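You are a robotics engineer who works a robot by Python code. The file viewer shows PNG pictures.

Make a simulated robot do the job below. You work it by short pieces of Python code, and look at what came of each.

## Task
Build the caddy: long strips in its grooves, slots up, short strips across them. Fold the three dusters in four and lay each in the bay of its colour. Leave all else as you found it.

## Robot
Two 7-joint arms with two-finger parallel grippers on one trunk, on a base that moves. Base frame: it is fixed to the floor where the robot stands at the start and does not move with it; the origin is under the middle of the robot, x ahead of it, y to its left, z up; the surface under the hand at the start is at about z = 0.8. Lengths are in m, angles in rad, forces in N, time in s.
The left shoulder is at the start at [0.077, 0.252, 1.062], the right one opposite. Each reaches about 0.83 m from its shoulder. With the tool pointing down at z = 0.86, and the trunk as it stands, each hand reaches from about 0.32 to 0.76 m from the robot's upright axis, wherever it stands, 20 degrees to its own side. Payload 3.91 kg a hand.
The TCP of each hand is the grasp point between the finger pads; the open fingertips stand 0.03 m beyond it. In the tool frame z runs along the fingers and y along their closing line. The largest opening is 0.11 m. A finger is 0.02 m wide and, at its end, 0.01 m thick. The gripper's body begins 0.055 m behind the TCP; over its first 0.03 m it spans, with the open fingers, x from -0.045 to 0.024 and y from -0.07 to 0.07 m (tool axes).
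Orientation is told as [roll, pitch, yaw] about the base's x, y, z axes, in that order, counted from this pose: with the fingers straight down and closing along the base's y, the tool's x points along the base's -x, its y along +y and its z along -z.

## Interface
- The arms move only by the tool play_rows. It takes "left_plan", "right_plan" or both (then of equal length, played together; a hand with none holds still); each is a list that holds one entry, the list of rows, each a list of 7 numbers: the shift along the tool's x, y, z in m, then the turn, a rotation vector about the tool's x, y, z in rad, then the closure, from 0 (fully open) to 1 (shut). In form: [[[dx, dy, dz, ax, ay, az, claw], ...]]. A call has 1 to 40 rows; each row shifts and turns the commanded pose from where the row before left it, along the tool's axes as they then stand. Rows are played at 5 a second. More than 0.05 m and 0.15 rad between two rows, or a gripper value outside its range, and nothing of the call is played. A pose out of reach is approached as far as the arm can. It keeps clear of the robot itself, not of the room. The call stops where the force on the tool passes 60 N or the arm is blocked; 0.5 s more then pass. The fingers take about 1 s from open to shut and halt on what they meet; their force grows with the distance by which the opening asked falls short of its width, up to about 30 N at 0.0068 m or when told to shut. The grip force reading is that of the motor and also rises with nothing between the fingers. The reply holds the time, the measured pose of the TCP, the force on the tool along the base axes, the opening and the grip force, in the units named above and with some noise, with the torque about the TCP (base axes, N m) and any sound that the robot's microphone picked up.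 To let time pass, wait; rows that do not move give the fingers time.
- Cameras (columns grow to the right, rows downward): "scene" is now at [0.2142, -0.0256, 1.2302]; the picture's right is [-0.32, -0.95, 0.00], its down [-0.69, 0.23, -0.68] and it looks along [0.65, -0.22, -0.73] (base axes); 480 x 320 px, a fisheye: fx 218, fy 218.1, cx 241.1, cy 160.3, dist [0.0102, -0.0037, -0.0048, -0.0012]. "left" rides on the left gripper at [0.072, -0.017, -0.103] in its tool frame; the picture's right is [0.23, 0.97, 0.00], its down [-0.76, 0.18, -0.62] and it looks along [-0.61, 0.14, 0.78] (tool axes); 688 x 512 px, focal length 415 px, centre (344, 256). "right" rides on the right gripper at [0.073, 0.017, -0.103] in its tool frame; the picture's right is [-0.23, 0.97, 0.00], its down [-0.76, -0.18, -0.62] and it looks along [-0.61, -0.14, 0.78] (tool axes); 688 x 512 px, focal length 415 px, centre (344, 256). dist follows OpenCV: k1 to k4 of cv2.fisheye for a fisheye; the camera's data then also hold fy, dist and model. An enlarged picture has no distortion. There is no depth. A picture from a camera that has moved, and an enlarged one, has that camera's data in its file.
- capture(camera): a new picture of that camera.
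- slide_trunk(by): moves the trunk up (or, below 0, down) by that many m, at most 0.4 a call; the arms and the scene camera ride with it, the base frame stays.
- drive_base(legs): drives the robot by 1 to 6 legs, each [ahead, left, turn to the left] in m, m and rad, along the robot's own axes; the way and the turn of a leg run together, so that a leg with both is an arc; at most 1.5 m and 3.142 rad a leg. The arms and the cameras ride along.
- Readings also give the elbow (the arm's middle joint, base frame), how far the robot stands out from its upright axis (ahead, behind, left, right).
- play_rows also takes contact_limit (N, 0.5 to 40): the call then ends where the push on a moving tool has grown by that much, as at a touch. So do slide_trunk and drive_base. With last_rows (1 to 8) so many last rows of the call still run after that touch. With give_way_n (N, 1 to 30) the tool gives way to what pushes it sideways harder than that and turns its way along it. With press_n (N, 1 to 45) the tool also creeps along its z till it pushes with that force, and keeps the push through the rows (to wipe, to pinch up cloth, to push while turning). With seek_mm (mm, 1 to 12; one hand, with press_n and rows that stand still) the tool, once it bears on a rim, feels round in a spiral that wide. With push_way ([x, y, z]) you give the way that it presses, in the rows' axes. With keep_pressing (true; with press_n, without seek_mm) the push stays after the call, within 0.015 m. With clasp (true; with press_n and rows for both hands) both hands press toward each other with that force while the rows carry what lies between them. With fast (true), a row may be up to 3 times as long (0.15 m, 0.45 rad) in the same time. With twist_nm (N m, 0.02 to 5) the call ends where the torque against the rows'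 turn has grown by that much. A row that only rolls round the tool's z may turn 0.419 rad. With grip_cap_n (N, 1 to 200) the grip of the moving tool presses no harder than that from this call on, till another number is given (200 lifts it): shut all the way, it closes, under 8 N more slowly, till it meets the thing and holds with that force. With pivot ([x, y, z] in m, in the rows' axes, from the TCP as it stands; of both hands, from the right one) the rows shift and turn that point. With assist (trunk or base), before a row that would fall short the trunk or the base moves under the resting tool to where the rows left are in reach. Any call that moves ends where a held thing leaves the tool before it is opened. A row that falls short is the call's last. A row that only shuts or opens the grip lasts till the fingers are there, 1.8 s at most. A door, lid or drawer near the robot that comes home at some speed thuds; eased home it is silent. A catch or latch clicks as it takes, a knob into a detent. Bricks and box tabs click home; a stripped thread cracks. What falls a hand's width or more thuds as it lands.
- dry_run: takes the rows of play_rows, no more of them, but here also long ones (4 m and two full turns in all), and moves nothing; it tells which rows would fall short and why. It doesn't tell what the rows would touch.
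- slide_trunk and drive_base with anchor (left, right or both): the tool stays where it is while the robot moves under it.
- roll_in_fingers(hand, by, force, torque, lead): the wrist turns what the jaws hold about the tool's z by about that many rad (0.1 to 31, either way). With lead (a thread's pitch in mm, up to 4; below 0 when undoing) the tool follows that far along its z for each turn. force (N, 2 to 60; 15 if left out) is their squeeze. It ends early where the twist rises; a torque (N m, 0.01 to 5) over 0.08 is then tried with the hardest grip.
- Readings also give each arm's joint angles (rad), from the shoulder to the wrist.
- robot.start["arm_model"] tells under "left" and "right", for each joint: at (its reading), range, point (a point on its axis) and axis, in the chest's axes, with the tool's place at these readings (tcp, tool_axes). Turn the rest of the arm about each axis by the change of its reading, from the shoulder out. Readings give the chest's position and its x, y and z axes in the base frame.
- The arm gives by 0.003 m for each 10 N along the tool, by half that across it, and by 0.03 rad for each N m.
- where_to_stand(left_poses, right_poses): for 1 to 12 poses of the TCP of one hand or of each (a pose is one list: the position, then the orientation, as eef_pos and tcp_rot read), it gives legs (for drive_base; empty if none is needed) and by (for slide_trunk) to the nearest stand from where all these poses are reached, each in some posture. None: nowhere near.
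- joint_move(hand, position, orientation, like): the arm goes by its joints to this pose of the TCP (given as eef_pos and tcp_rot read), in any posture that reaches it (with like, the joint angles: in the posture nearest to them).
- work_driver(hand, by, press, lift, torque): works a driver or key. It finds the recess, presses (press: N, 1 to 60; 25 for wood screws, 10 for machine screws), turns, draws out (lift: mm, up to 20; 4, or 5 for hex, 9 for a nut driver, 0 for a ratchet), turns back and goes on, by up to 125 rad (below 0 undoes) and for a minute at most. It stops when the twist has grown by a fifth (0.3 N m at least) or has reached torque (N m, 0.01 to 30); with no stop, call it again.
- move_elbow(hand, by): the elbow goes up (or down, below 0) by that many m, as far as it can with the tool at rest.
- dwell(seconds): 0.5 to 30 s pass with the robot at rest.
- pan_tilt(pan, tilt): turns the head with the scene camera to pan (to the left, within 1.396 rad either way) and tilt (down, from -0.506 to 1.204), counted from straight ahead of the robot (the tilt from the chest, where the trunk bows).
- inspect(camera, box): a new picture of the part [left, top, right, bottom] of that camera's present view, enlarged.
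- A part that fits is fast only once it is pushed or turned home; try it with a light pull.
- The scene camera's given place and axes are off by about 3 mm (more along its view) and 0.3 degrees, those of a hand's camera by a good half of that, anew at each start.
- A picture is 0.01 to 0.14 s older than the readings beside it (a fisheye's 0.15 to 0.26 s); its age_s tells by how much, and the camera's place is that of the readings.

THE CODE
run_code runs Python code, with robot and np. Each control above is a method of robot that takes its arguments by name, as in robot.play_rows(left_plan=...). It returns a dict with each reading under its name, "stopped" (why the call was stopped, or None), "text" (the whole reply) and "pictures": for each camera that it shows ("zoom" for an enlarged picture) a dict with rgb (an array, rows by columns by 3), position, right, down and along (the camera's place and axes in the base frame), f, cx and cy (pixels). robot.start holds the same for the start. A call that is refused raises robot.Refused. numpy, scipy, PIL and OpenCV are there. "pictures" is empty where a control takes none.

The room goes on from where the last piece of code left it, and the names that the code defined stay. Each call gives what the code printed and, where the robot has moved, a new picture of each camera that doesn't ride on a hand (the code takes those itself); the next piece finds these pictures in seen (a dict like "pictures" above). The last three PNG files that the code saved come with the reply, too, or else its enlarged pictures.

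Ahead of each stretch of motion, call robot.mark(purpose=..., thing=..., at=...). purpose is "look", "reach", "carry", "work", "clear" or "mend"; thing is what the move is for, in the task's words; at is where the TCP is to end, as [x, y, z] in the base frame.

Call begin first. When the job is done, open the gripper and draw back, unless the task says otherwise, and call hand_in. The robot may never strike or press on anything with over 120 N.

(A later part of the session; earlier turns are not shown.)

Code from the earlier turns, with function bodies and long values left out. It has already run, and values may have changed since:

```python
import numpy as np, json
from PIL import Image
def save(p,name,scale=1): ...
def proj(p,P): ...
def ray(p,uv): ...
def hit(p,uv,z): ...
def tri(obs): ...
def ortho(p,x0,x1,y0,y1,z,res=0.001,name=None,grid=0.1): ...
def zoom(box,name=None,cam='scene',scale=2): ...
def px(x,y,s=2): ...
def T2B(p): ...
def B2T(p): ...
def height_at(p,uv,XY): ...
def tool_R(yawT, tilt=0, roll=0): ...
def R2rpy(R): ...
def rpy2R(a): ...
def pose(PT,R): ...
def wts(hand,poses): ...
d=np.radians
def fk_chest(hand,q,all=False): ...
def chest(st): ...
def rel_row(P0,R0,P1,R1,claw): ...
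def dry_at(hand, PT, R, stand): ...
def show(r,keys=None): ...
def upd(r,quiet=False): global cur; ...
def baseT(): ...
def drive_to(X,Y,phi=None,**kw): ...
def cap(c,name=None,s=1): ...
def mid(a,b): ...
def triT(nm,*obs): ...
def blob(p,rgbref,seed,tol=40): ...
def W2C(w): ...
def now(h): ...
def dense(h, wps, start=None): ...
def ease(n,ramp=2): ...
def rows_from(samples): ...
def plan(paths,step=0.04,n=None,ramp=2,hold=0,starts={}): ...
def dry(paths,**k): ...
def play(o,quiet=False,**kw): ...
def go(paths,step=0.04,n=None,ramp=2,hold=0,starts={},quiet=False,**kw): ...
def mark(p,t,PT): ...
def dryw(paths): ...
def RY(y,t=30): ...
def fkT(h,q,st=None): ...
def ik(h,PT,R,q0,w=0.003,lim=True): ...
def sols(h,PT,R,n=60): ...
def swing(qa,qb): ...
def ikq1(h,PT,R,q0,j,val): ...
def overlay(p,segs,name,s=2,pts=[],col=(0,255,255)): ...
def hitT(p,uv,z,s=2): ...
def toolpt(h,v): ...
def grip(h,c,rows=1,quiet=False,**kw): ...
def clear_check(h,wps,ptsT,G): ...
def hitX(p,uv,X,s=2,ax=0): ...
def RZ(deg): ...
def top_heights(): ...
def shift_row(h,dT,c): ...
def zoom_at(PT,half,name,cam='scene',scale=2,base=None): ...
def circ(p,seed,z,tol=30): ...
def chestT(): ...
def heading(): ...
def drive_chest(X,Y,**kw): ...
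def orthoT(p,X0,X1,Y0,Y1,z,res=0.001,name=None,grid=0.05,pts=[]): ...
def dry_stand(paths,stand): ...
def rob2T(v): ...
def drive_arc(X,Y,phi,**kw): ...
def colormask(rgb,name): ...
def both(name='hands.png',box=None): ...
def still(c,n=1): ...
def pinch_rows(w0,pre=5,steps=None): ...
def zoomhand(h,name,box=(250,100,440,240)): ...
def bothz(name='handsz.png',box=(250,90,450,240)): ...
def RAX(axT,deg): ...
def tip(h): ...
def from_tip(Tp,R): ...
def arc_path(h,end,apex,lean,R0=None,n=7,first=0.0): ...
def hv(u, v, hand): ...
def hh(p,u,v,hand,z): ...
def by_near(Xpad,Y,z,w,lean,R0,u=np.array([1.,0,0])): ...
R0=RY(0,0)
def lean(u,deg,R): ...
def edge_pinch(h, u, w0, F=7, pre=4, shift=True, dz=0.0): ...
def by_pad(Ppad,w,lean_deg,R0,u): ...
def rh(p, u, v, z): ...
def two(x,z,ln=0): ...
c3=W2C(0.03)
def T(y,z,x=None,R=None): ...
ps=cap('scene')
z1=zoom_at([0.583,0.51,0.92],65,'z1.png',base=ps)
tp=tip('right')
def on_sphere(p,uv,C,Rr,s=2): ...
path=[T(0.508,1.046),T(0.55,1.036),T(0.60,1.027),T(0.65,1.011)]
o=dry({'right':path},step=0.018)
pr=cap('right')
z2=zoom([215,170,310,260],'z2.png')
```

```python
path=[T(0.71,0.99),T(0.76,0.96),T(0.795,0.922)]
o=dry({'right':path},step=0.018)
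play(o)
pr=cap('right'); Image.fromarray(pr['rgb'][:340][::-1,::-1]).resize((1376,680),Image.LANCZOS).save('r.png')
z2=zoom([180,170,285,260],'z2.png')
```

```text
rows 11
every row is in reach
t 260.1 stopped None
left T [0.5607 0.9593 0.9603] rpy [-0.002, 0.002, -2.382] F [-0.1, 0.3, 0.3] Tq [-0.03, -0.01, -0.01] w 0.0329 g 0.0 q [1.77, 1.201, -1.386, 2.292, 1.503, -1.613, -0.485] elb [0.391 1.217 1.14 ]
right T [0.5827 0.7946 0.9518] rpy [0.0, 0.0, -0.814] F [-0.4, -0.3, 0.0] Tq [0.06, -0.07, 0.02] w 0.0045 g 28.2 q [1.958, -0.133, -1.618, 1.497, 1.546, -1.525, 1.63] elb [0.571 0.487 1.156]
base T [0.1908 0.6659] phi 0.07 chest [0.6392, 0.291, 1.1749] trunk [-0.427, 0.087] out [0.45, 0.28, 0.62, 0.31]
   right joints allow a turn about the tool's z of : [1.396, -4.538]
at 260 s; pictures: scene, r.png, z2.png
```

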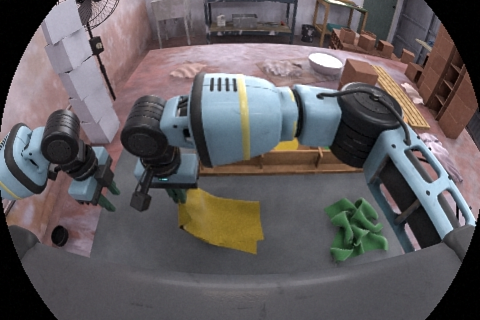

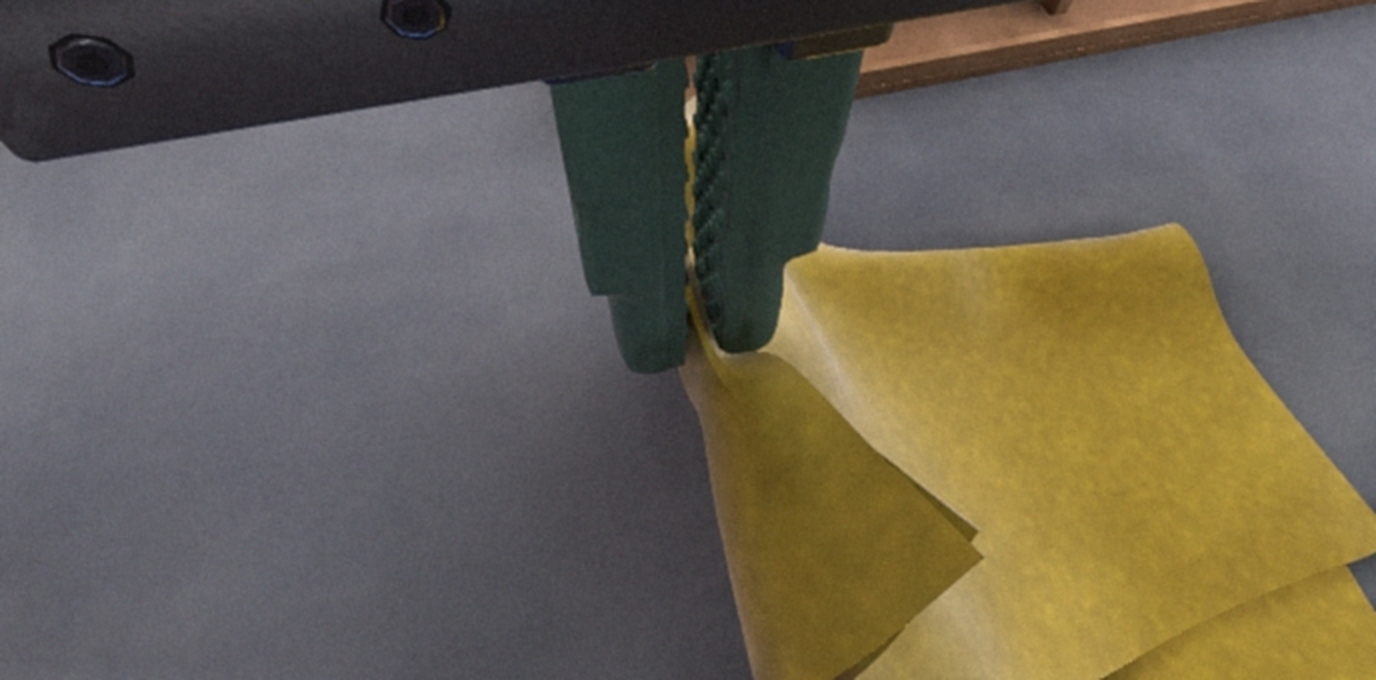

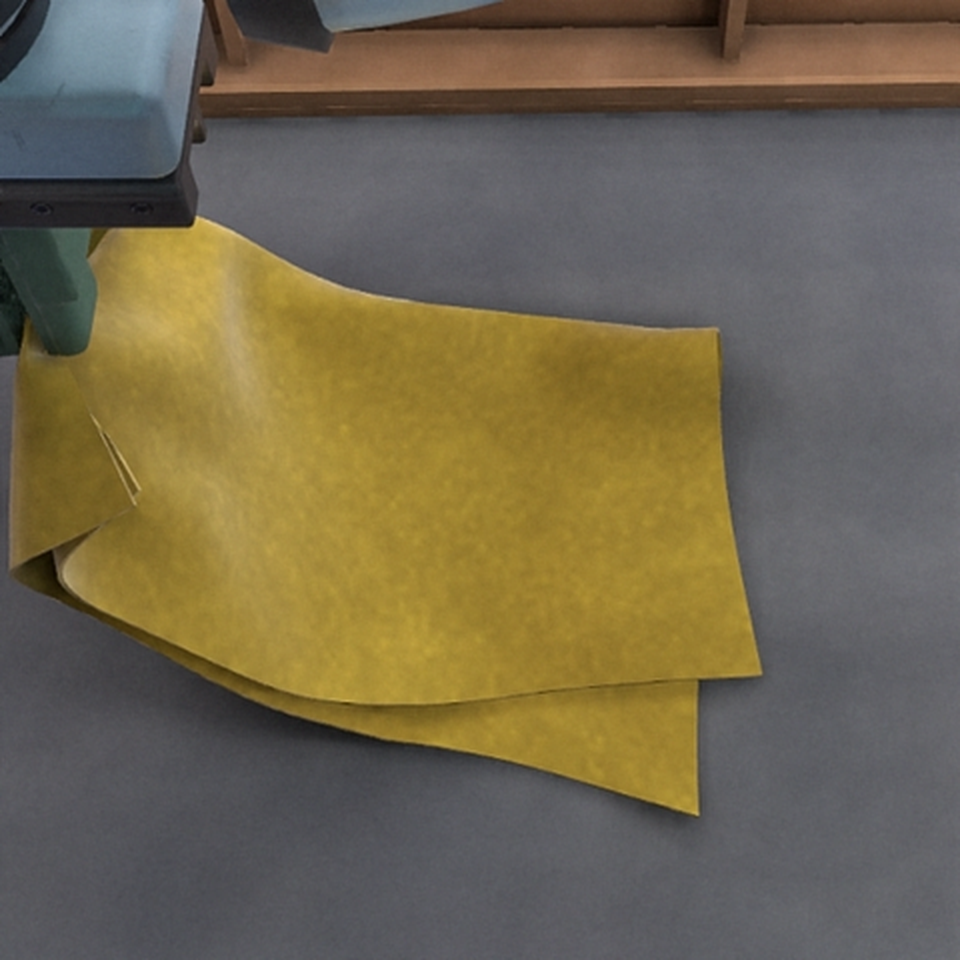

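```python
for nm,(u,v),z in [('crease',(718,328),0.818),('top',(762,675),0.811),('under',(698,815),0.809),('cross',(697,681),0.809),('end mid',(728,500),0.811),('far mid',(400,298),0.818),('near top',(420,706),0.815),('near under',(420,742),0.81)]:
    print('S',nm,hitT(z2,(u,v),z).round(4))
for nm,(u,v),z in [('crease',(1180,226),0.818),('end',(1270,385),0.811),('cross',(1348,565),0.81),('near',(1110,676),0.811)]:
    print(nm,rh(pr,u,v,z).round(4))
```

```text
S crease [0.6363 0.6153 0.818 ]
S top [0.5309 0.6079 0.811 ]
S under [0.4942 0.6276 0.809 ]
S cross [0.5298 0.6263 0.809 ]
S end mid [0.5825 0.6146 0.811 ]
S far mid [0.6469 0.7165 0.818 ]
S near top [0.5211 0.7041 0.815 ]
S near under [0.5129 0.704  0.81  ]
crease [0.6297 0.6103 0.818 ]
end [0.5737 0.6123 0.811 ]
cross [0.5236 0.6247 0.81  ]
near [0.5149 0.7024 0.811 ]
at 260 s; pictures: none, as the robot has not moved
```

```python
def TL(x,y,z,ln,u=(0,-1,0),R=None,c=1.0):
    Rr=lean(np.array(u,float),ln,R0 if R is None else R); return (from_tip([x,y,z],Rr),Rr,c)
path=[TL(0.583,0.77,0.917,0),TL(0.582,0.735,0.911,2),TL(0.58,0.70,0.895,6),TL(0.578,0.67,0.866,10),TL(0.577,0.652,0.837,14),TL(0.577,0.646,0.819,15)]
o=dry({'right':path},step=0.016)
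mark('work','yellow duster',path[-1][0])
play(o)
pr=cap('right'); Image.fromarray(pr['rgb'][:340][::-1,::-1]).resize((1376,680),Image.LANCZOS).save('r.png')
z2=zoom([190,180,285,265],'z2.png')
```

```text
rows 14
every row is in reach
t 263.5 stopped None
left T [0.5607 0.9593 0.9603] rpy [-0.002, 0.002, -2.382] F [-0.1, 0.5, -0.1] Tq [-0.07, -0.01, -0.02] w 0.0329 g 0.0 q [1.775, 1.201, -1.382, 2.293, 1.506, -1.614, -0.485] elb [0.391 1.217 1.139]
right T [0.5763 0.6381 0.8481] rpy [0.257, 0.003, -0.815] F [-0.1, -0.3, 0.3] Tq [0.0, 0.0, 0.02] w 0.0044 g 28.2 q [1.745, 0.471, -1.724, 1.993, 1.269, -1.168, 1.56] elb [0.546 0.288 1.086]
base T [0.1908 0.6659] phi 0.07 chest [0.6391, 0.2906, 1.1734] trunk [-0.427, 0.087] out [0.45, 0.28, 0.62, 0.44]
   right joints allow a turn about the tool's z of : [1.92, -4.712]
at 263 s; pictures: scene, r.png, z2.png
```

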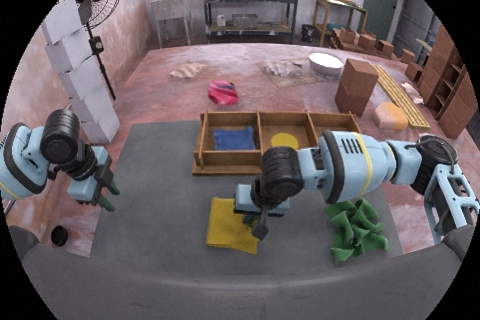

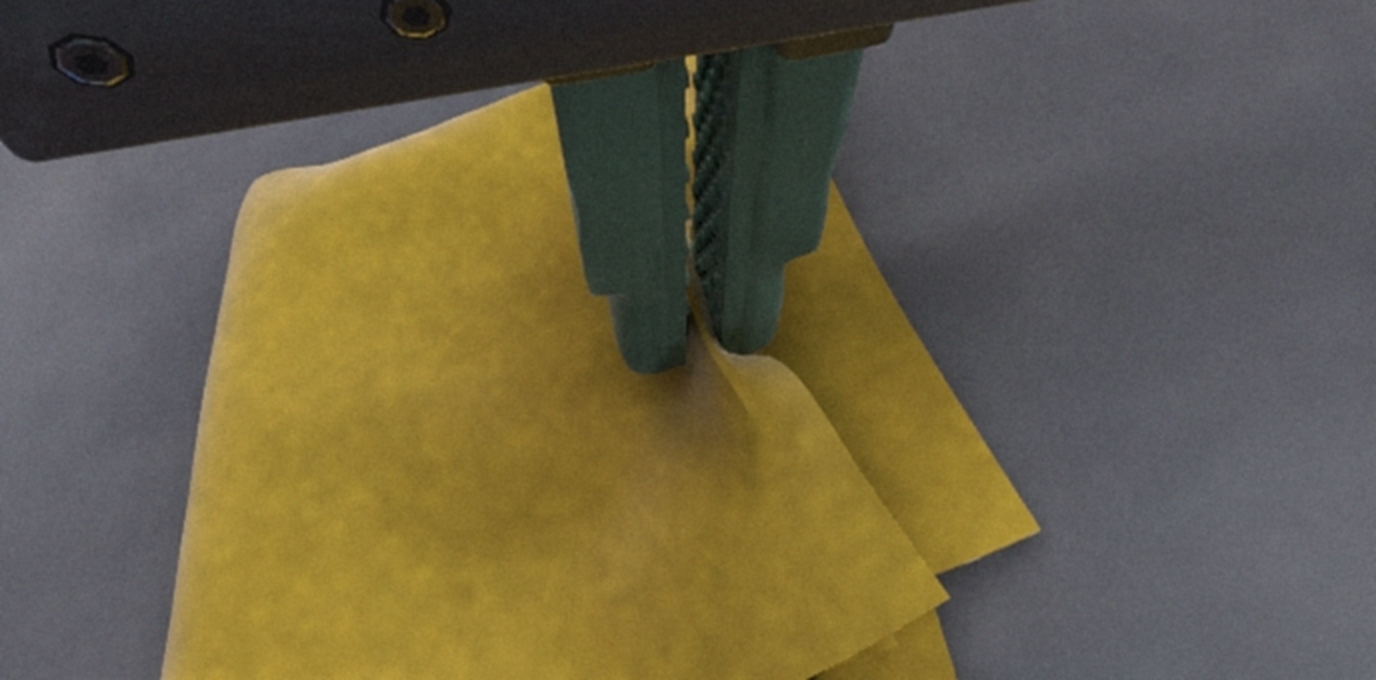

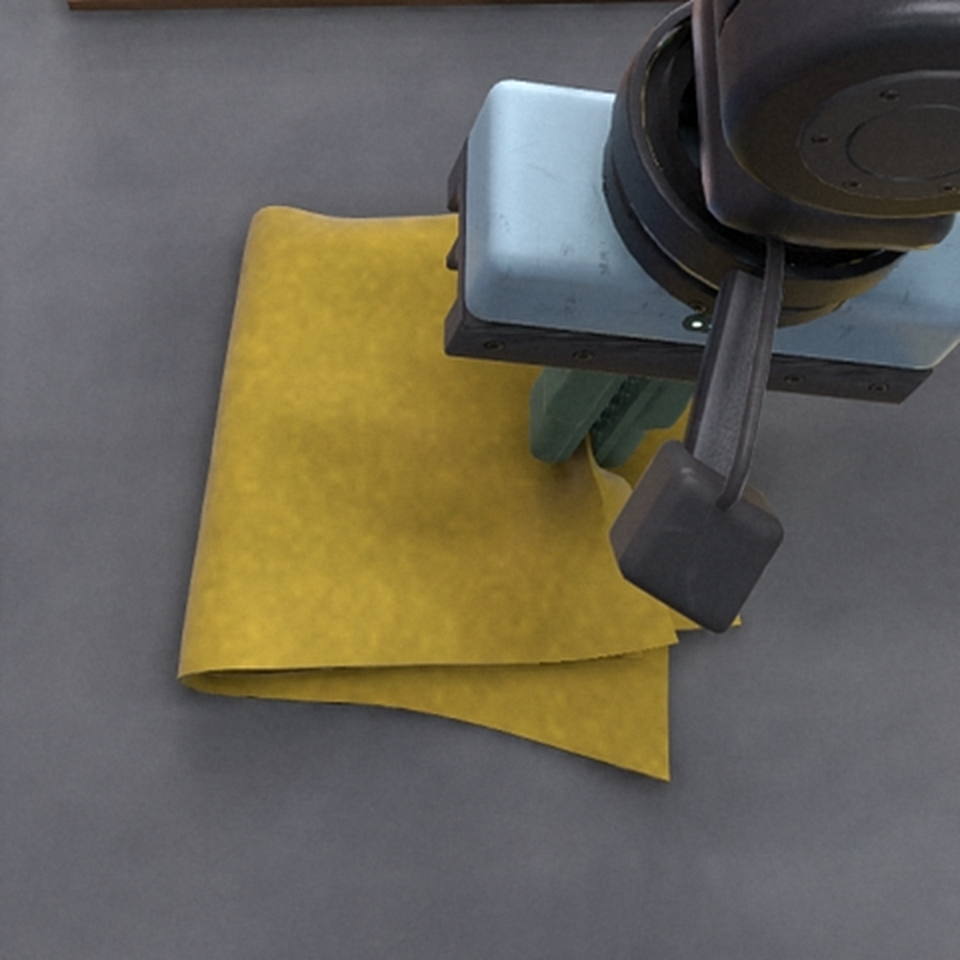

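```python
P,R=now('right')
mark('work','yellow duster',P+[-0.028,0.002,-0.004])
play({'right':[shift_row('right',[0.002,-0.004,-0.001],1.0),shift_row('right',[0.001,-0.004,-0.002],1.0)]},quiet=True)
rows=still(1.0,2)+[shift_row('right',[-0.005,0.0015,0],1.0) for _ in range(6)]+still(1.0,1)
play({'right':rows},press_n=2.5)
pr=cap('right'); Image.fromarray(pr['rgb'][:340][::-1,::-1]).resize((1376,680),Image.LANCZOS).save('r.png')
z2=zoom([190,180,285,265],'z2.png')
```

```text
t 266.2 stopped None
left T [0.5606 0.9594 0.9602] rpy [-0.002, 0.002, -2.382] F [-0.1, 0.6, -0.1] Tq [-0.08, 0.0, -0.01] w 0.0329 g 0.0 q [1.775, 1.201, -1.382, 2.293, 1.506, -1.614, -0.485] elb [0.391 1.217 1.139]
right T [0.5492 0.6403 0.842 ] rpy [0.255, 0.003, -0.813] F [0.2, -0.4, 0.9] Tq [-0.03, -0.01, 0.0] w 0.0044 g 27.9 q [1.716, 0.471, -1.737, 2.068, 1.199, -1.183, 1.646] elb [0.543 0.288 1.077]
base T [0.1908 0.6659] phi 0.07 chest [0.6392, 0.2907, 1.1733] trunk [-0.427, 0.087] out [0.43, 0.28, 0.62, 0.44]
   right joints allow a turn about the tool's z of : [1.92, -5.061]
at 266 s; pictures: scene, r.png, z2.png
```

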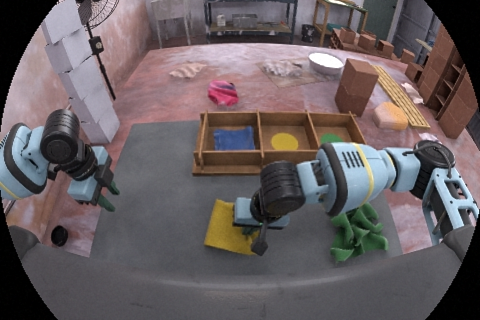

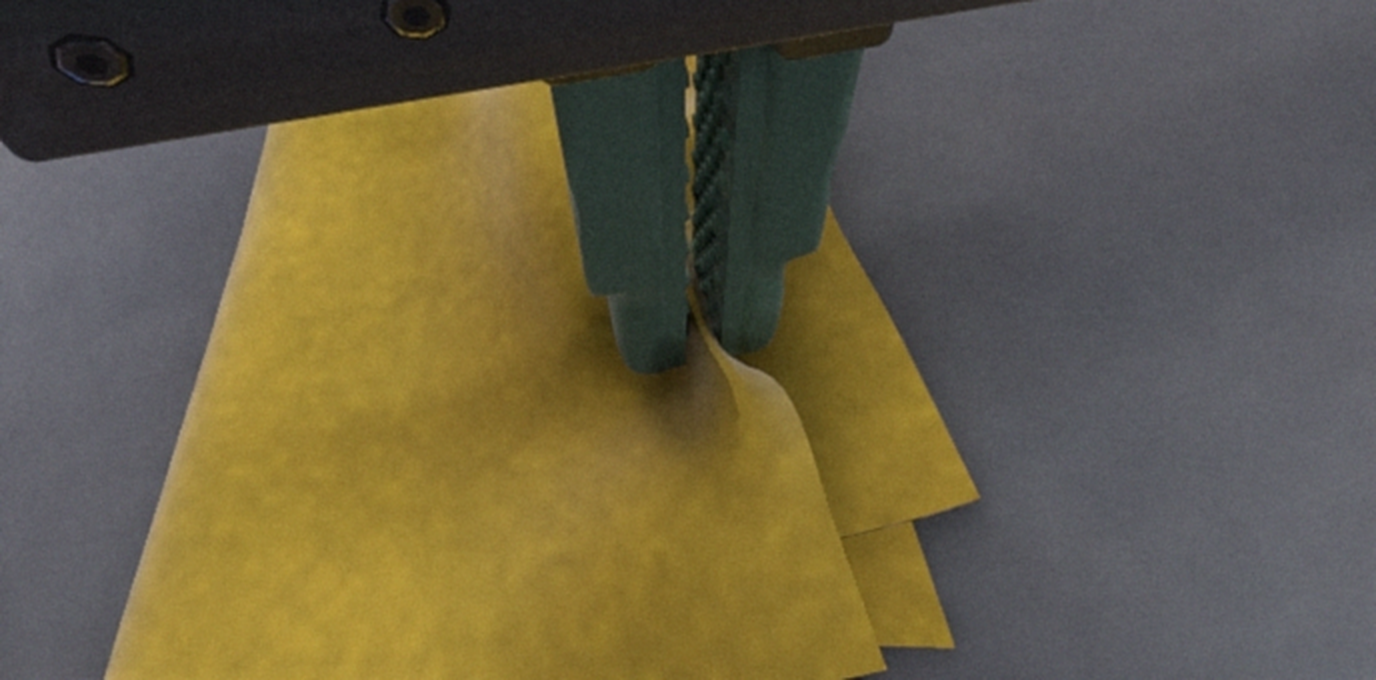

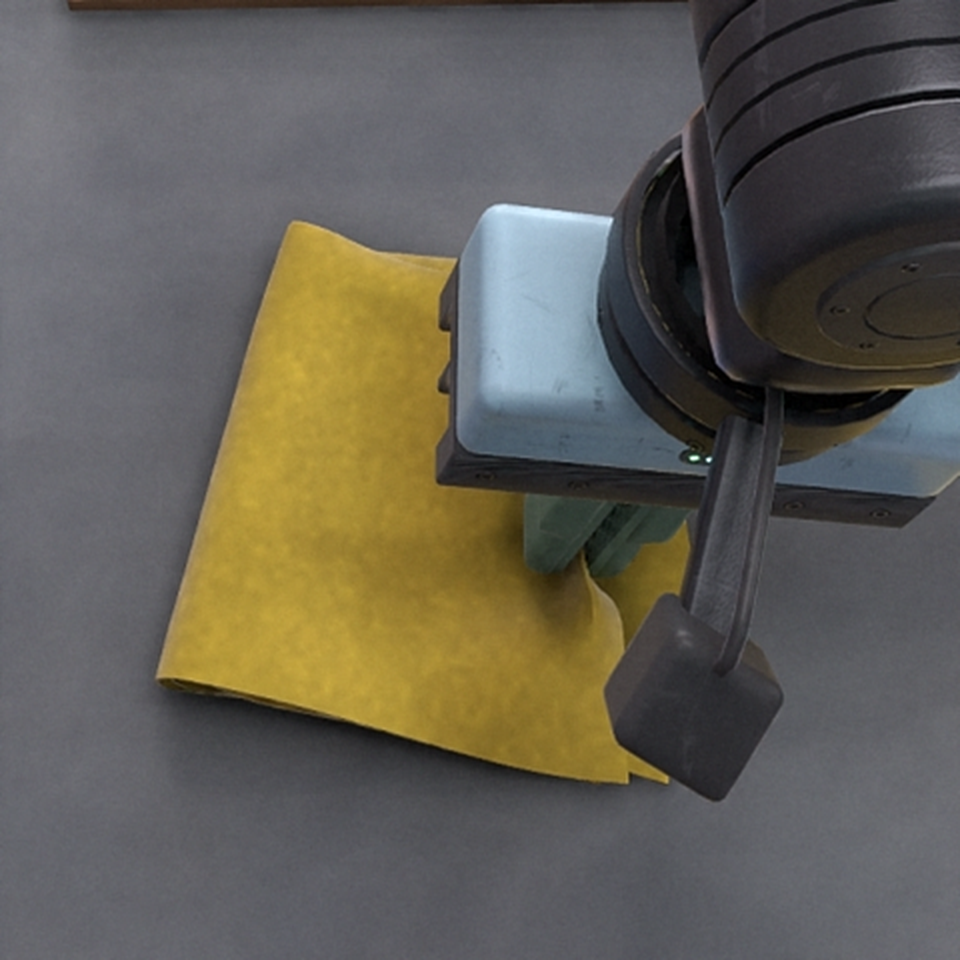

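```python
for nm,(u,v),z in [('top',(885,669),0.813),('L1',(953,647),0.809),('L2',(979,497),0.81),('L2 edge',(830,207),0.811),('spine',(268,125),0.815),('spine',(106,678),0.814)]:
    print(nm,rh(pr,u,v,z).round(4))
for nm,(u,v),z in [('spine far',(293,222),0.816),('spine near',(158,682),0.813),('L1',(668,781),0.809)]:
    print('S',nm,hitT(z2,(u,v),z).round(4))
print(tip('right'))
```

```text
top [0.486  0.6357 0.813 ]
L1 [0.4864 0.6259 0.809 ]
L2 [0.5034 0.6144 0.81  ]
L2 edge [0.559  0.6182 0.811 ]
spine [0.6313 0.738  0.815 ]
spine [0.5165 0.7584 0.814 ]
S spine far [0.6435 0.7299 0.816 ]
S spine near [0.5162 0.755  0.813 ]
S L1 [0.494  0.6277 0.809 ]
[0.5491 0.6479 0.813 ]
at 266 s; pictures: none, as the robot has not moved
```

```python
Ry=RY(-11.5,0); uS=np.array([-np.sin(d(11.5)),-np.cos(d(11.5)),0])
mark('clear','yellow duster',[0.556,0.63,0.87])
rows=[shift_row('right',[0.001,-0.001,0.004],1.0),shift_row('right',[0.005,-0.008,0.001],1.0),shift_row('right',[0,-0.006,0.001],W2C(0.018)),shift_row('right',[0,-0.007,0.003],c3),shift_row('right',[0,-0.002,0.005],c3)]
play({'right':rows},quiet=True)
P,R=now('right')
Pp,Rp,cp=by_pad([0.574,0.748,0.8125],0.038,-4.5,Ry,uS)
mark('reach','yellow duster',Pp)
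go({'right':[(P+[0,0,0.025],R,c3),([0.565,0.68,0.892],RY(-6,0),cp),(Pp+[0,0,0.04],Rp,cp)]},step=0.025)
pr=cap('right'); Image.fromarray(pr['rgb'][:340][::-1,::-1]).resize((1376,680),Image.LANCZOS).save('r.png')
z2=zoom([190,180,285,265],'z2.png')
```

```text
t 269.7 stopped None
left T [0.5608 0.9593 0.9603] rpy [-0.002, 0.002, -2.382] F [0.2, 0.4, -0.2] Tq [-0.05, 0.03, -0.01] w 0.0329 g 0.0 q [1.773, 1.201, -1.384, 2.293, 1.504, -1.614, -0.485] elb [0.391 1.216 1.14 ]
right T [0.5704 0.7314 0.8846] rpy [-0.071, 0.002, -1.016] F [0.2, -0.2, -0.1] Tq [0.02, 0.04, 0.01] w 0.0377 g 0.1 q [1.838, 0.012, -1.695, 1.665, 1.431, -1.529, 1.871] elb [0.575 0.438 1.113]
base T [0.1908 0.6659] phi 0.07 chest [0.6392, 0.2908, 1.174] trunk [-0.426, 0.088] out [0.46, 0.28, 0.62, 0.31]
   right joints allow a turn about the tool's z of : [1.222, -4.887]
at 270 s; pictures: scene, r.png, z2.png
```

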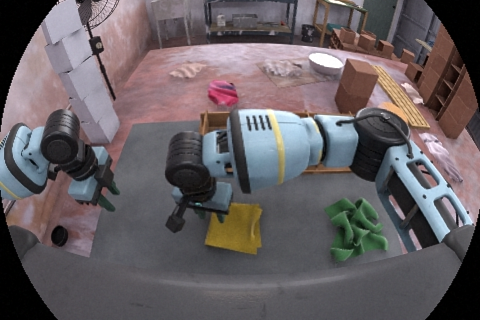

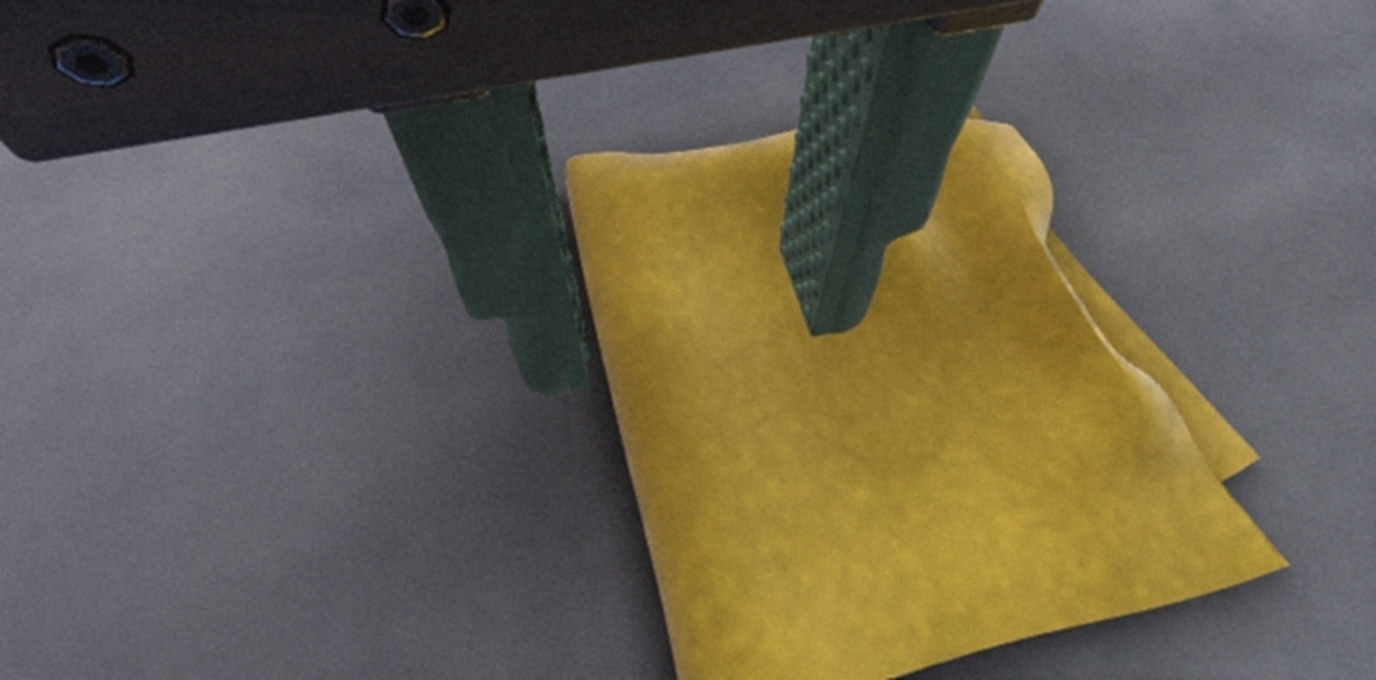

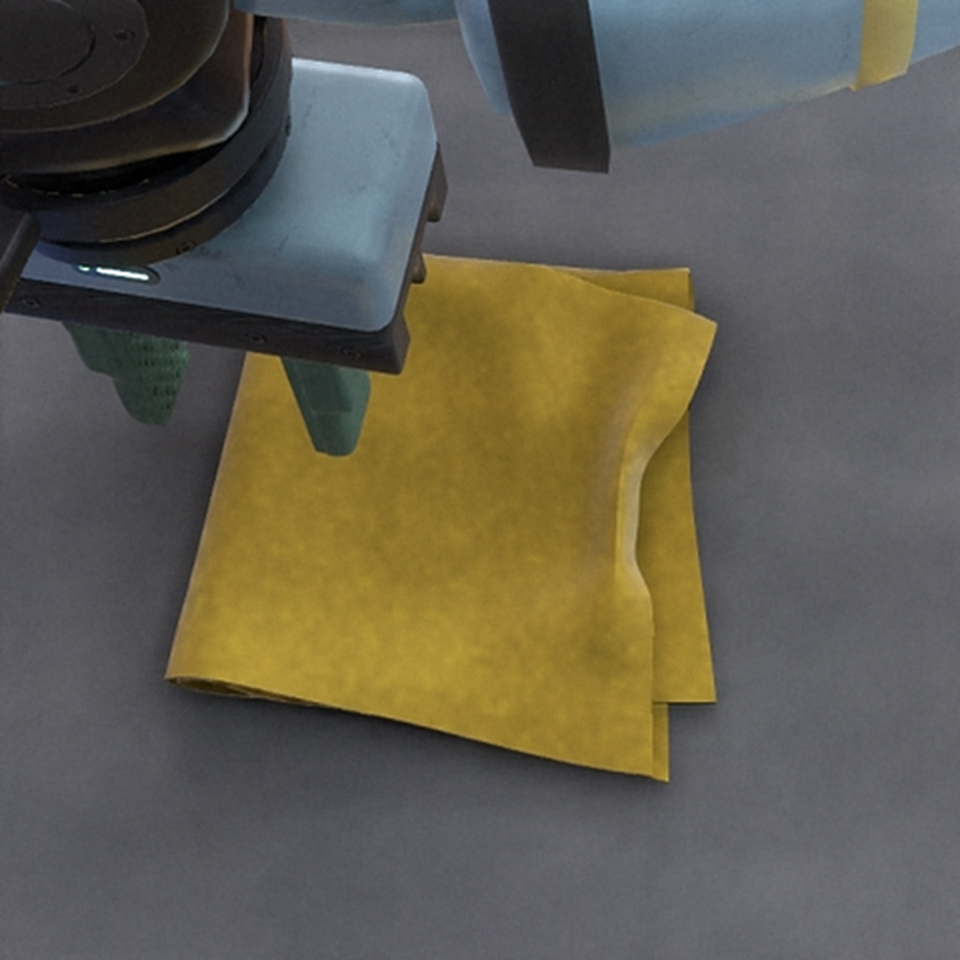

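```python
sp=[rh(pr,u,v,0.814) for u,v in [(567,162),(590,300),(627,450),(678,678)]]
for q in sp: print(q.round(4))
sp=np.array(sp); k=np.polyfit(sp[:,0],sp[:,1],1); ang=np.degrees(np.arctan(k[0])); print(ang)
Xm=0.574; Ye=np.polyval(k,Xm); print(Ye)
Ry=RY(ang,0); uS=np.array([np.sin(d(ang)),-np.cos(d(ang)),0])
Pp,Rp,cp=by_pad(np.array([Xm,Ye,0.8125])-uS*0.003,0.038,-4.5,Ry,uS)
mark('reach','yellow duster',Pp)
go({'right':[(Pp+[0,0,0.015],Rp,cp),(Pp,Rp,cp)]},step=0.015,quiet=True)
play({'right':edge_pinch('right',uS,0.038,dz=-0.002)},press_n=7)
pr=cap('right'); Image.fromarray(pr['rgb'][:340][::-1,::-1]).resize((1376,680),Image.LANCZOS).save('r.png')
z2=zoom([190,180,285,265],'z2.png')
```

```text
[0.6406 0.7297 0.814 ]
[0.5987 0.7388 0.814 ]
[0.562  0.7443 0.814 ]
[0.5202 0.7515 0.814 ]
-10.102781121915255
0.7422157962703883
t 273.3 stopped None
left T [0.5605 0.9597 0.9601] rpy [-0.002, 0.002, -2.382] F [0.1, 0.2, -0.2] Tq [-0.04, 0.01, -0.01] w 0.0329 g 0.1 q [1.775, 1.201, -1.382, 2.293, 1.508, -1.616, -0.485] elb [0.391 1.217 1.139]
right T [0.5693 0.715  0.84  ] rpy [-0.075, -0.002, -0.986] F [4.2, 2.9, 6.7] Tq [0.06, -0.06, -0.01] w 0.0073 g 7.7 q [1.784, 0.047, -1.768, 1.674, 1.36, -1.463, 1.838] elb [0.571 0.426 1.091]
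base T [0.1908 0.6659] phi 0.07 chest [0.6394, 0.2911, 1.173] trunk [-0.426, 0.088] out [0.46, 0.28, 0.62, 0.31]
   right joints allow a turn about the tool's z of : [1.222, -4.712]
at 273 s; pictures: scene, r.png, z2.png
```

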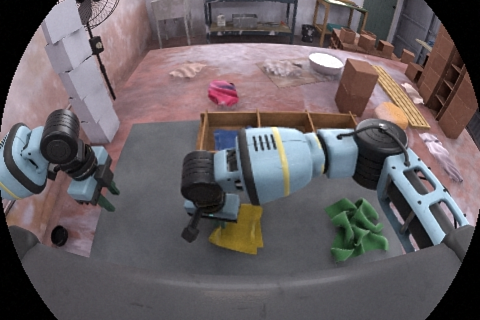

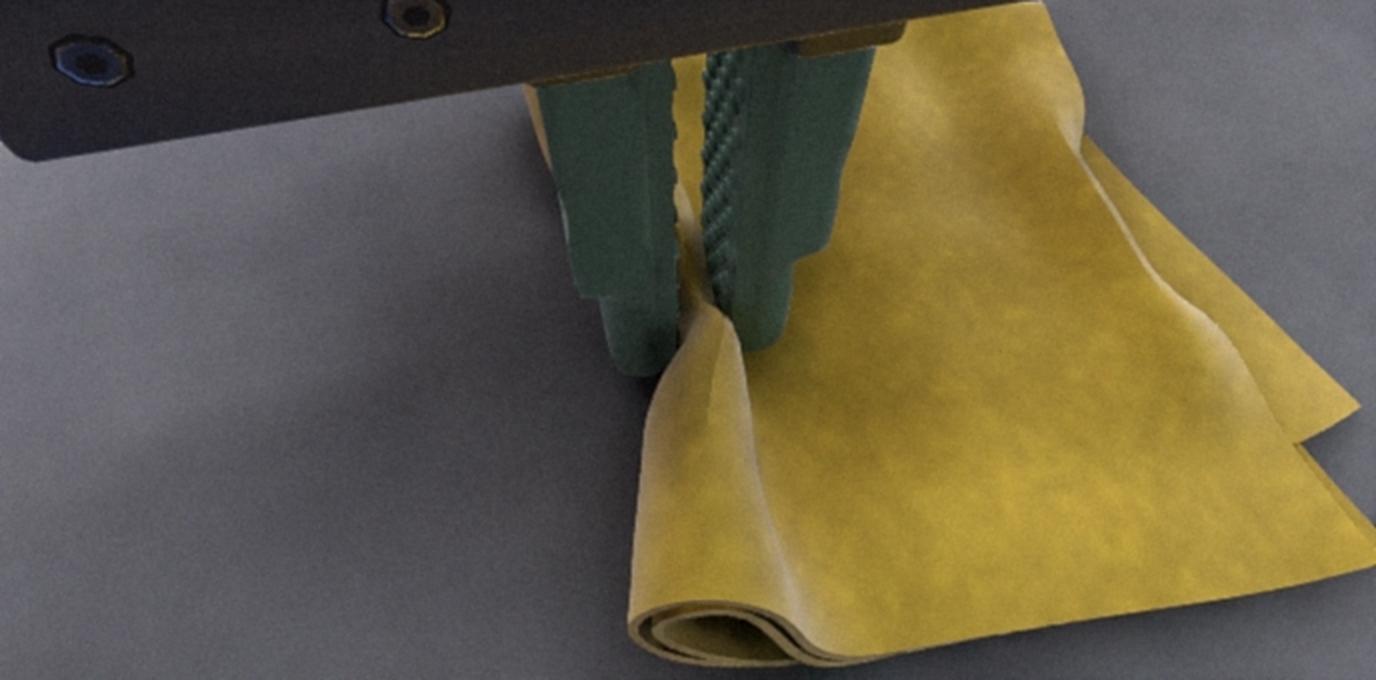

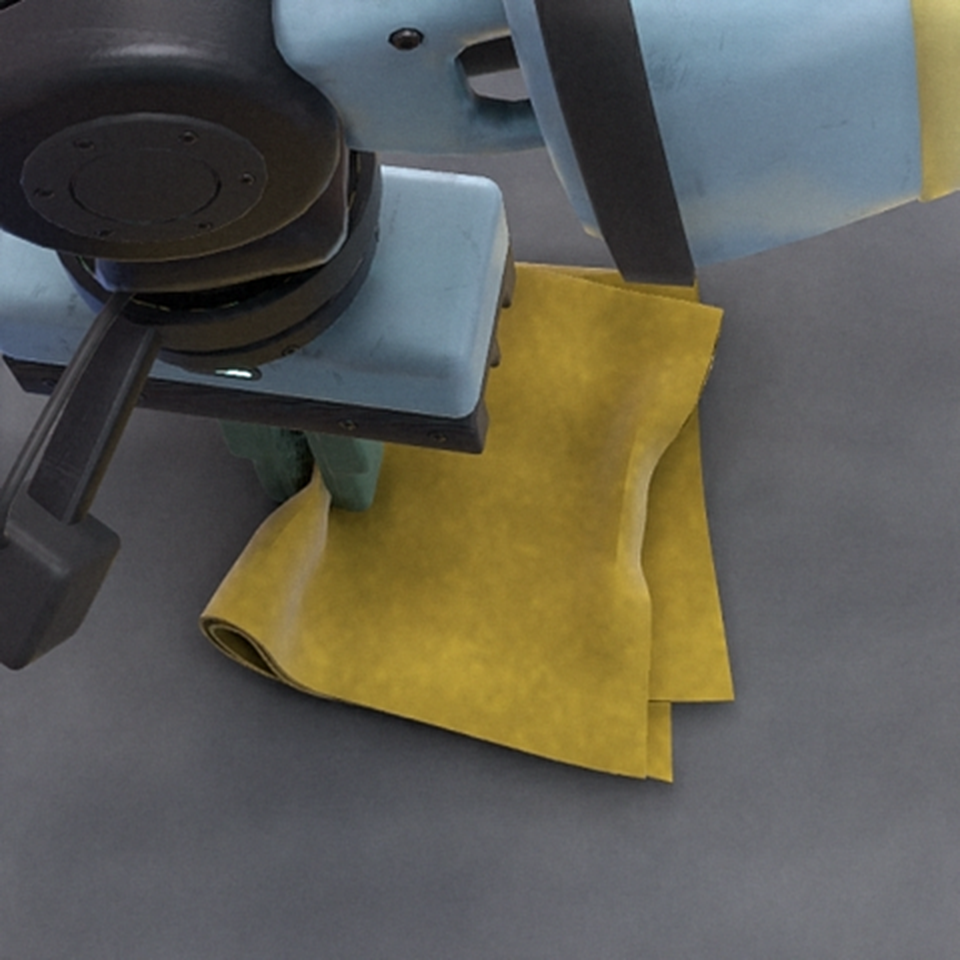

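```python
P,R=now('right')
mark('carry','yellow duster',[0.70,0.43,1.045])
go({'right':[(P+[0,0,0.03],R,1.0),(P+[0.005,-0.005,0.12],RY(-6,0),1.0),([0.60,0.66,1.025],R0,1.0),([0.70,0.43,1.045],R0,1.0)]},step=0.025)
pr=cap('right'); Image.fromarray(pr['rgb'][:340][::-1,::-1]).resize((1376,680),Image.LANCZOS).save('r.png')
z2=zoom([240,100,350,210],'z2.png')
```

```text
t 277.9 stopped None
left T [0.5607 0.9593 0.9603] rpy [-0.002, 0.002, -2.382] F [0.0, 0.4, -0.3] Tq [-0.06, 0.01, 0.0] w 0.0329 g 0.1 q [1.777, 1.201, -1.381, 2.295, 1.51, -1.618, -0.483] elb [0.392 1.216 1.139]
right T [0.6978 0.4274 1.0437] rpy [-0.009, -0.004, -0.822] F [0.1, 0.0, -0.2] Tq [-0.01, 0.03, -0.02] w 0.0033 g 30.1 q [2.058, 0.792, -1.456, 1.751, 1.639, -1.728, 0.974] elb [0.5   0.196 1.185]
base T [0.1908 0.6659] phi 0.07 chest [0.6393, 0.2906, 1.1726] trunk [-0.426, 0.088] out [0.56, 0.28, 0.62, 0.54]
   right joints allow a turn about the tool's z of : [1.92, -3.84]
at 279 s; pictures: scene, r.png, z2.png
```

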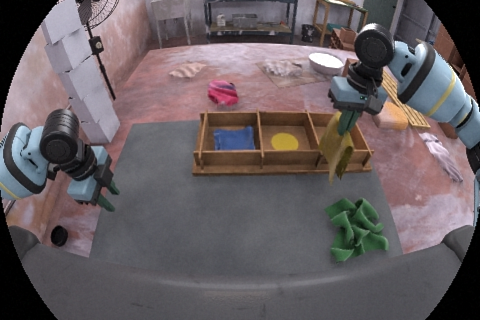

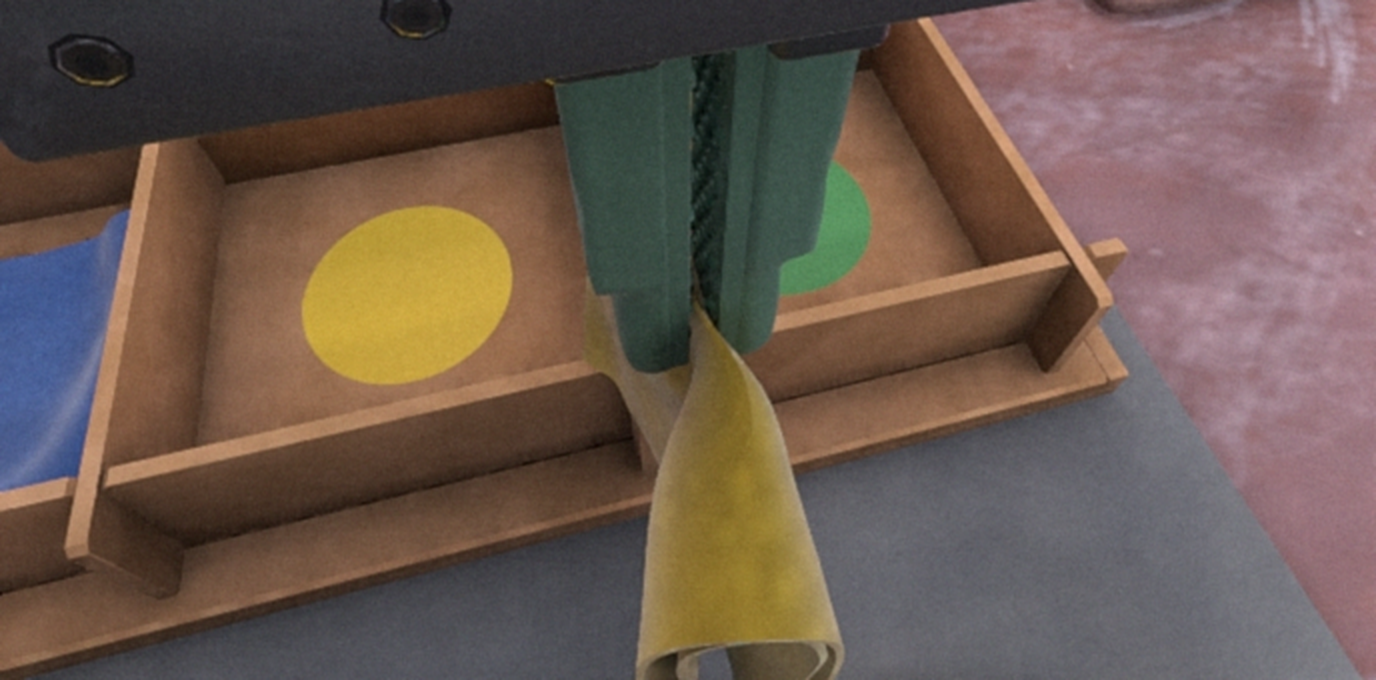

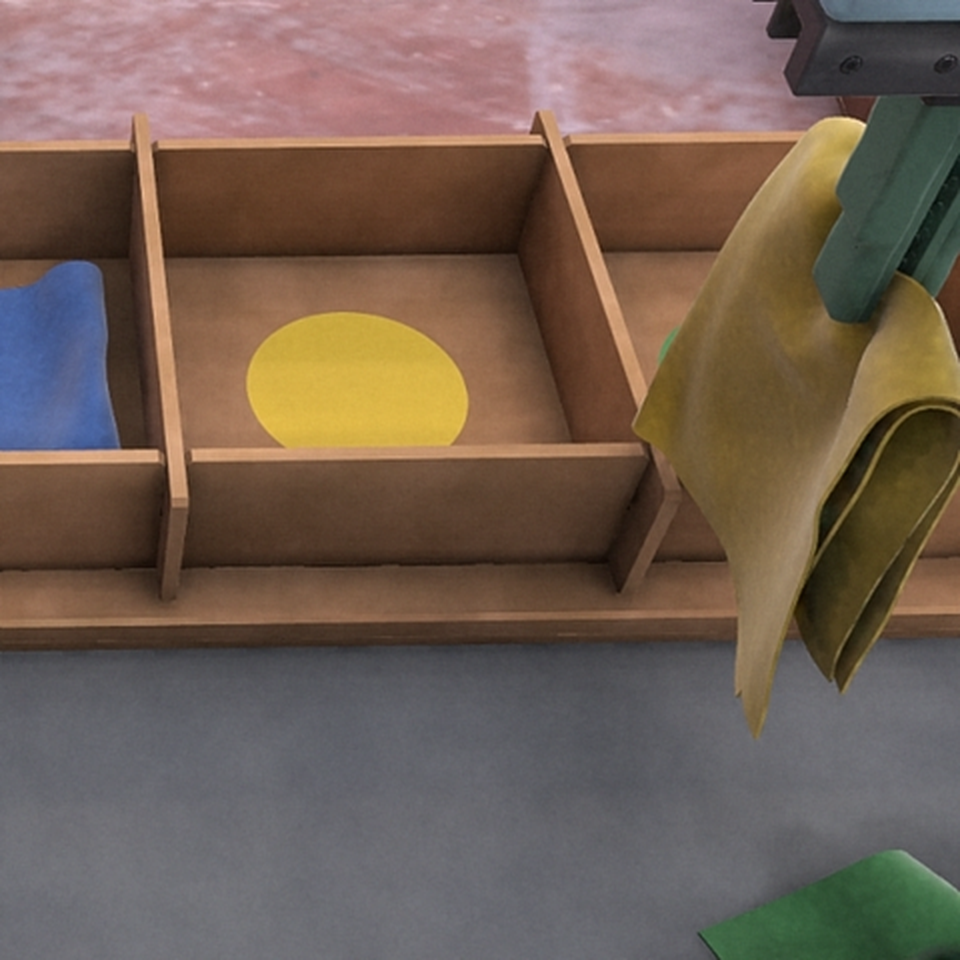

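```python
for nm,(u,v),z in [('near-left top',(188,451),0.884),('near-right top',(642,444),0.884),('far-left top',(156,149),0.884),('far-right top',(543,144),0.884),('far-right floor',(517,254),0.824)]:
    print('S',nm,hitT(z2,(u,v),z).round(4))
for nm,(u,v),z in [('near-left top',(106,467),0.884),('far-left floor',(224,184),0.824),('green near-right top',(1060,252),0.884),('green far-right floor',(873,70),0.824)]:
    print(nm,rh(pr,u,v,z).round(4))
```

```text
S near-left top [0.7579 0.6019 0.884 ]
S near-right top [0.7612 0.4419 0.884 ]
S far-left top [0.9224 0.6044 0.884 ]
S far-right top [0.9257 0.4447 0.884 ]
S far-right floor [0.925  0.4415 0.824 ]
near-left top [0.7536 0.6005 0.884 ]
far-left floor [0.9175 0.6059 0.824 ]
green near-right top [0.7571 0.2679 0.884 ]
green far-right floor [0.9198 0.2669 0.824 ]
at 279 s; pictures: none, as the robot has not moved
```

```python
Xs=0.835
path=[T(0.395,1.016,0.775),T(0.391,1.01,0.828),T(0.421,0.985),T(0.456,0.955),T(0.491,0.917),T(0.521,0.868),T(0.541,0.845),T(0.566,0.834)]
o=dry({'right':path},step=0.017)
mark('carry','yellow duster',path[-1][0])
play(o)
pr=cap('right'); Image.fromarray(pr['rgb'][:340][::-1,::-1]).resize((1376,680),Image.LANCZOS).save('r.png')
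z2=zoom([240,100,350,210],'z2.png')
```

```text
rows 27
every row is in reach
t 284.6 stopped None
left T [0.5606 0.9593 0.9603] rpy [-0.002, 0.002, -2.382] F [0.0, 0.7, 0.1] Tq [-0.09, 0.01, -0.01] w 0.0329 g 0.0 q [1.775, 1.201, -1.382, 2.293, 1.508, -1.616, -0.483] elb [0.392 1.216 1.139]
right T [0.8346 0.5675 0.8643] rpy [0.004, 0.005, -0.81] F [0.1, -0.4, 0.9] Tq [-0.02, 0.07, -0.02] w 0.0033 g 30.3 q [1.789, 0.098, -1.529, 0.73, 1.426, -1.44, 0.632] elb [0.574 0.41  1.1  ]
base T [0.1908 0.6659] phi 0.07 chest [0.6391, 0.2907, 1.1731] trunk [-0.426, 0.088] out [0.7, 0.28, 0.62, 0.32]
   right joints allow a turn about the tool's z of : [2.269, -3.491]
at 285 s; pictures: scene, r.png, z2.png
```

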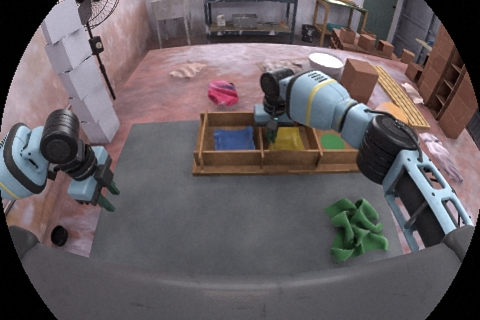

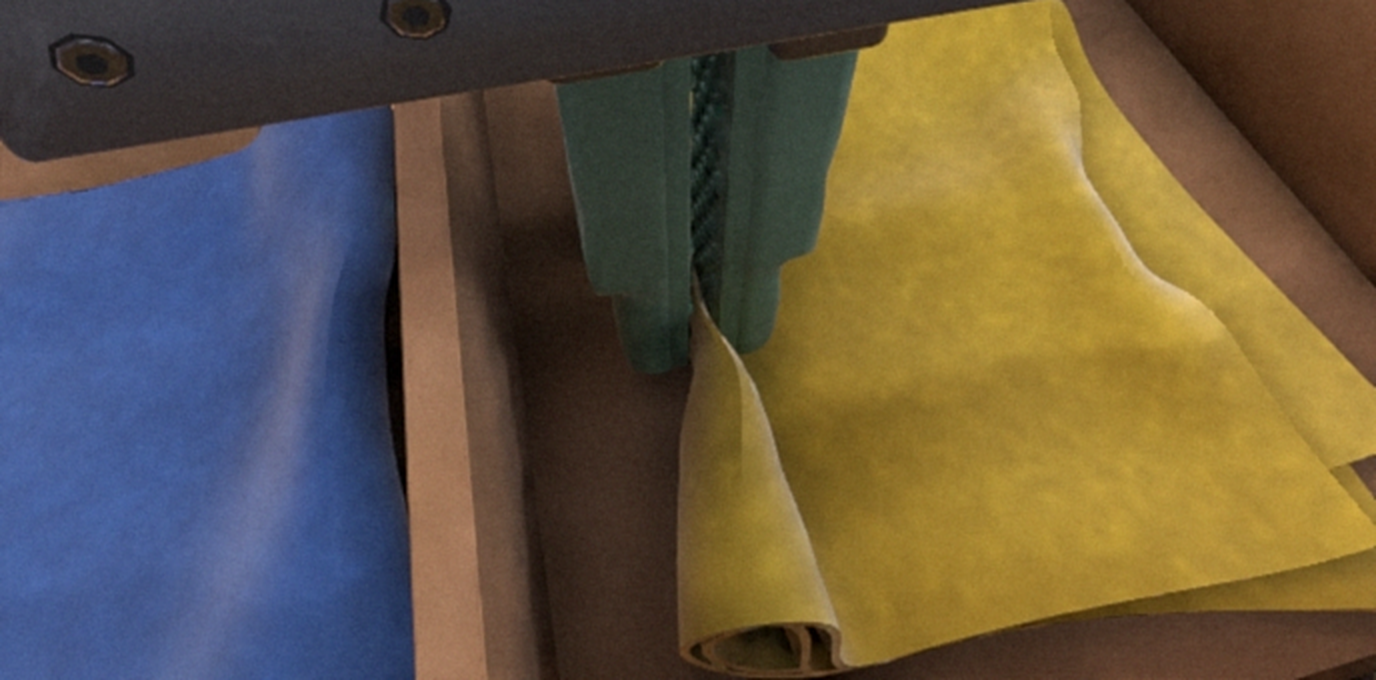

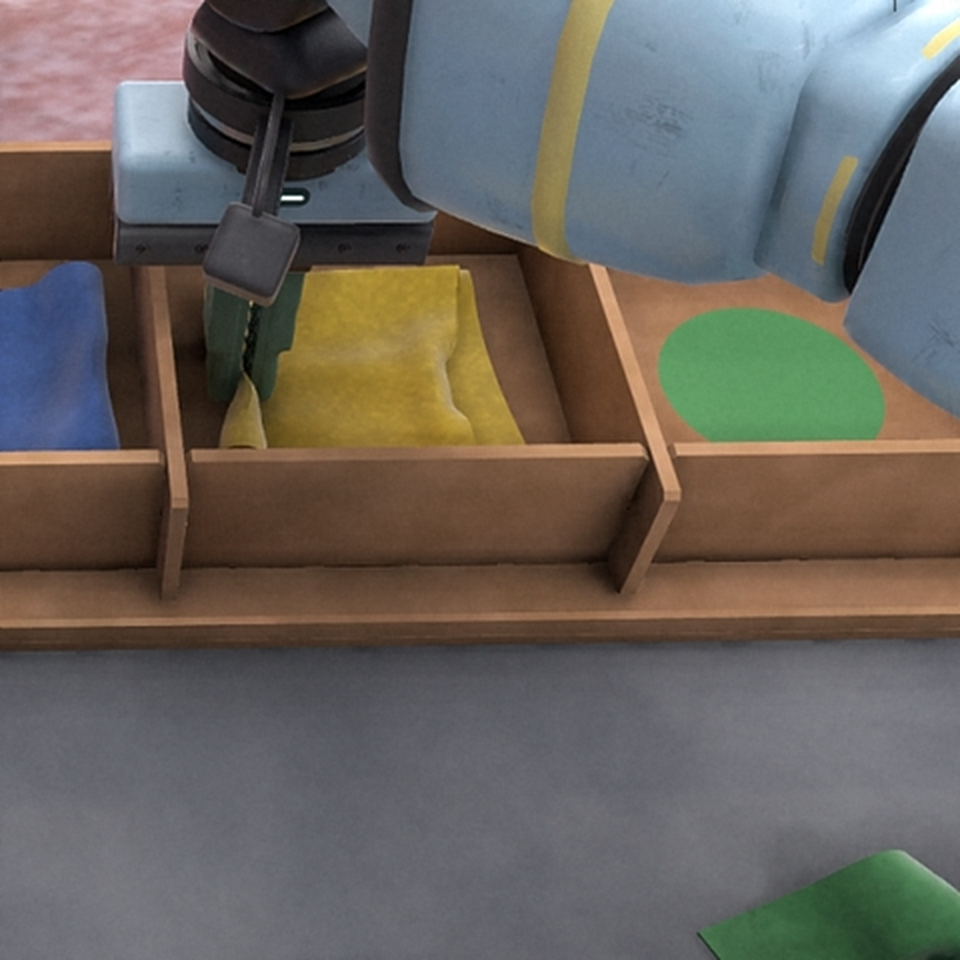

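```python
mark('clear','yellow duster',[0.80,0.55,0.965])
c=W2C(0.02)
rows=[shift_row('right',[0,0.002,-0.001],c),shift_row('right',[0,0.002,0.003],c)]
play({'right':rows},quiet=True)
P,R=now('right')
go({'right':[(P+[0,0.002,0.035],R0,c),(P+[-0.005,-0.002,0.075],R0,c),([0.80,0.55,0.965],R0,W2C(0.035))]},step=0.02)
pr=cap('right'); Image.fromarray(pr['rgb'][:340][::-1,::-1]).resize((1376,680),Image.LANCZOS).save('r.png')
z2=zoom([240,100,350,210],'z2.png')
z4=zoom([318,188,400,270],'z4.png')
```

```text
t 287.5 stopped None
left T [0.5607 0.9595 0.9602] rpy [-0.003, 0.002, -2.382] F [0.0, 0.1, 0.0] Tq [-0.02, 0.0, -0.01] w 0.0329 g 0.1 q [1.775, 1.201, -1.382, 2.293, 1.506, -1.614, -0.485] elb [0.391 1.217 1.139]
right T [0.7998 0.5499 0.9655] rpy [-0.002, -0.005, -0.817] F [0.1, 0.0, 0.2] Tq [-0.01, 0.02, 0.01] w 0.0357 g 0.0 q [1.941, 0.305, -1.515, 1.148, 1.506, -1.588, 0.845] elb [0.572 0.341 1.151]
base T [0.1908 0.6659] phi 0.07 chest [0.6394, 0.2906, 1.1732] trunk [-0.426, 0.088] out [0.66, 0.28, 0.62, 0.39]
   right joints allow a turn about the tool's z of : [2.094, -3.84]
at 288 s; pictures: scene, r.png, z2.png, z4.png
```

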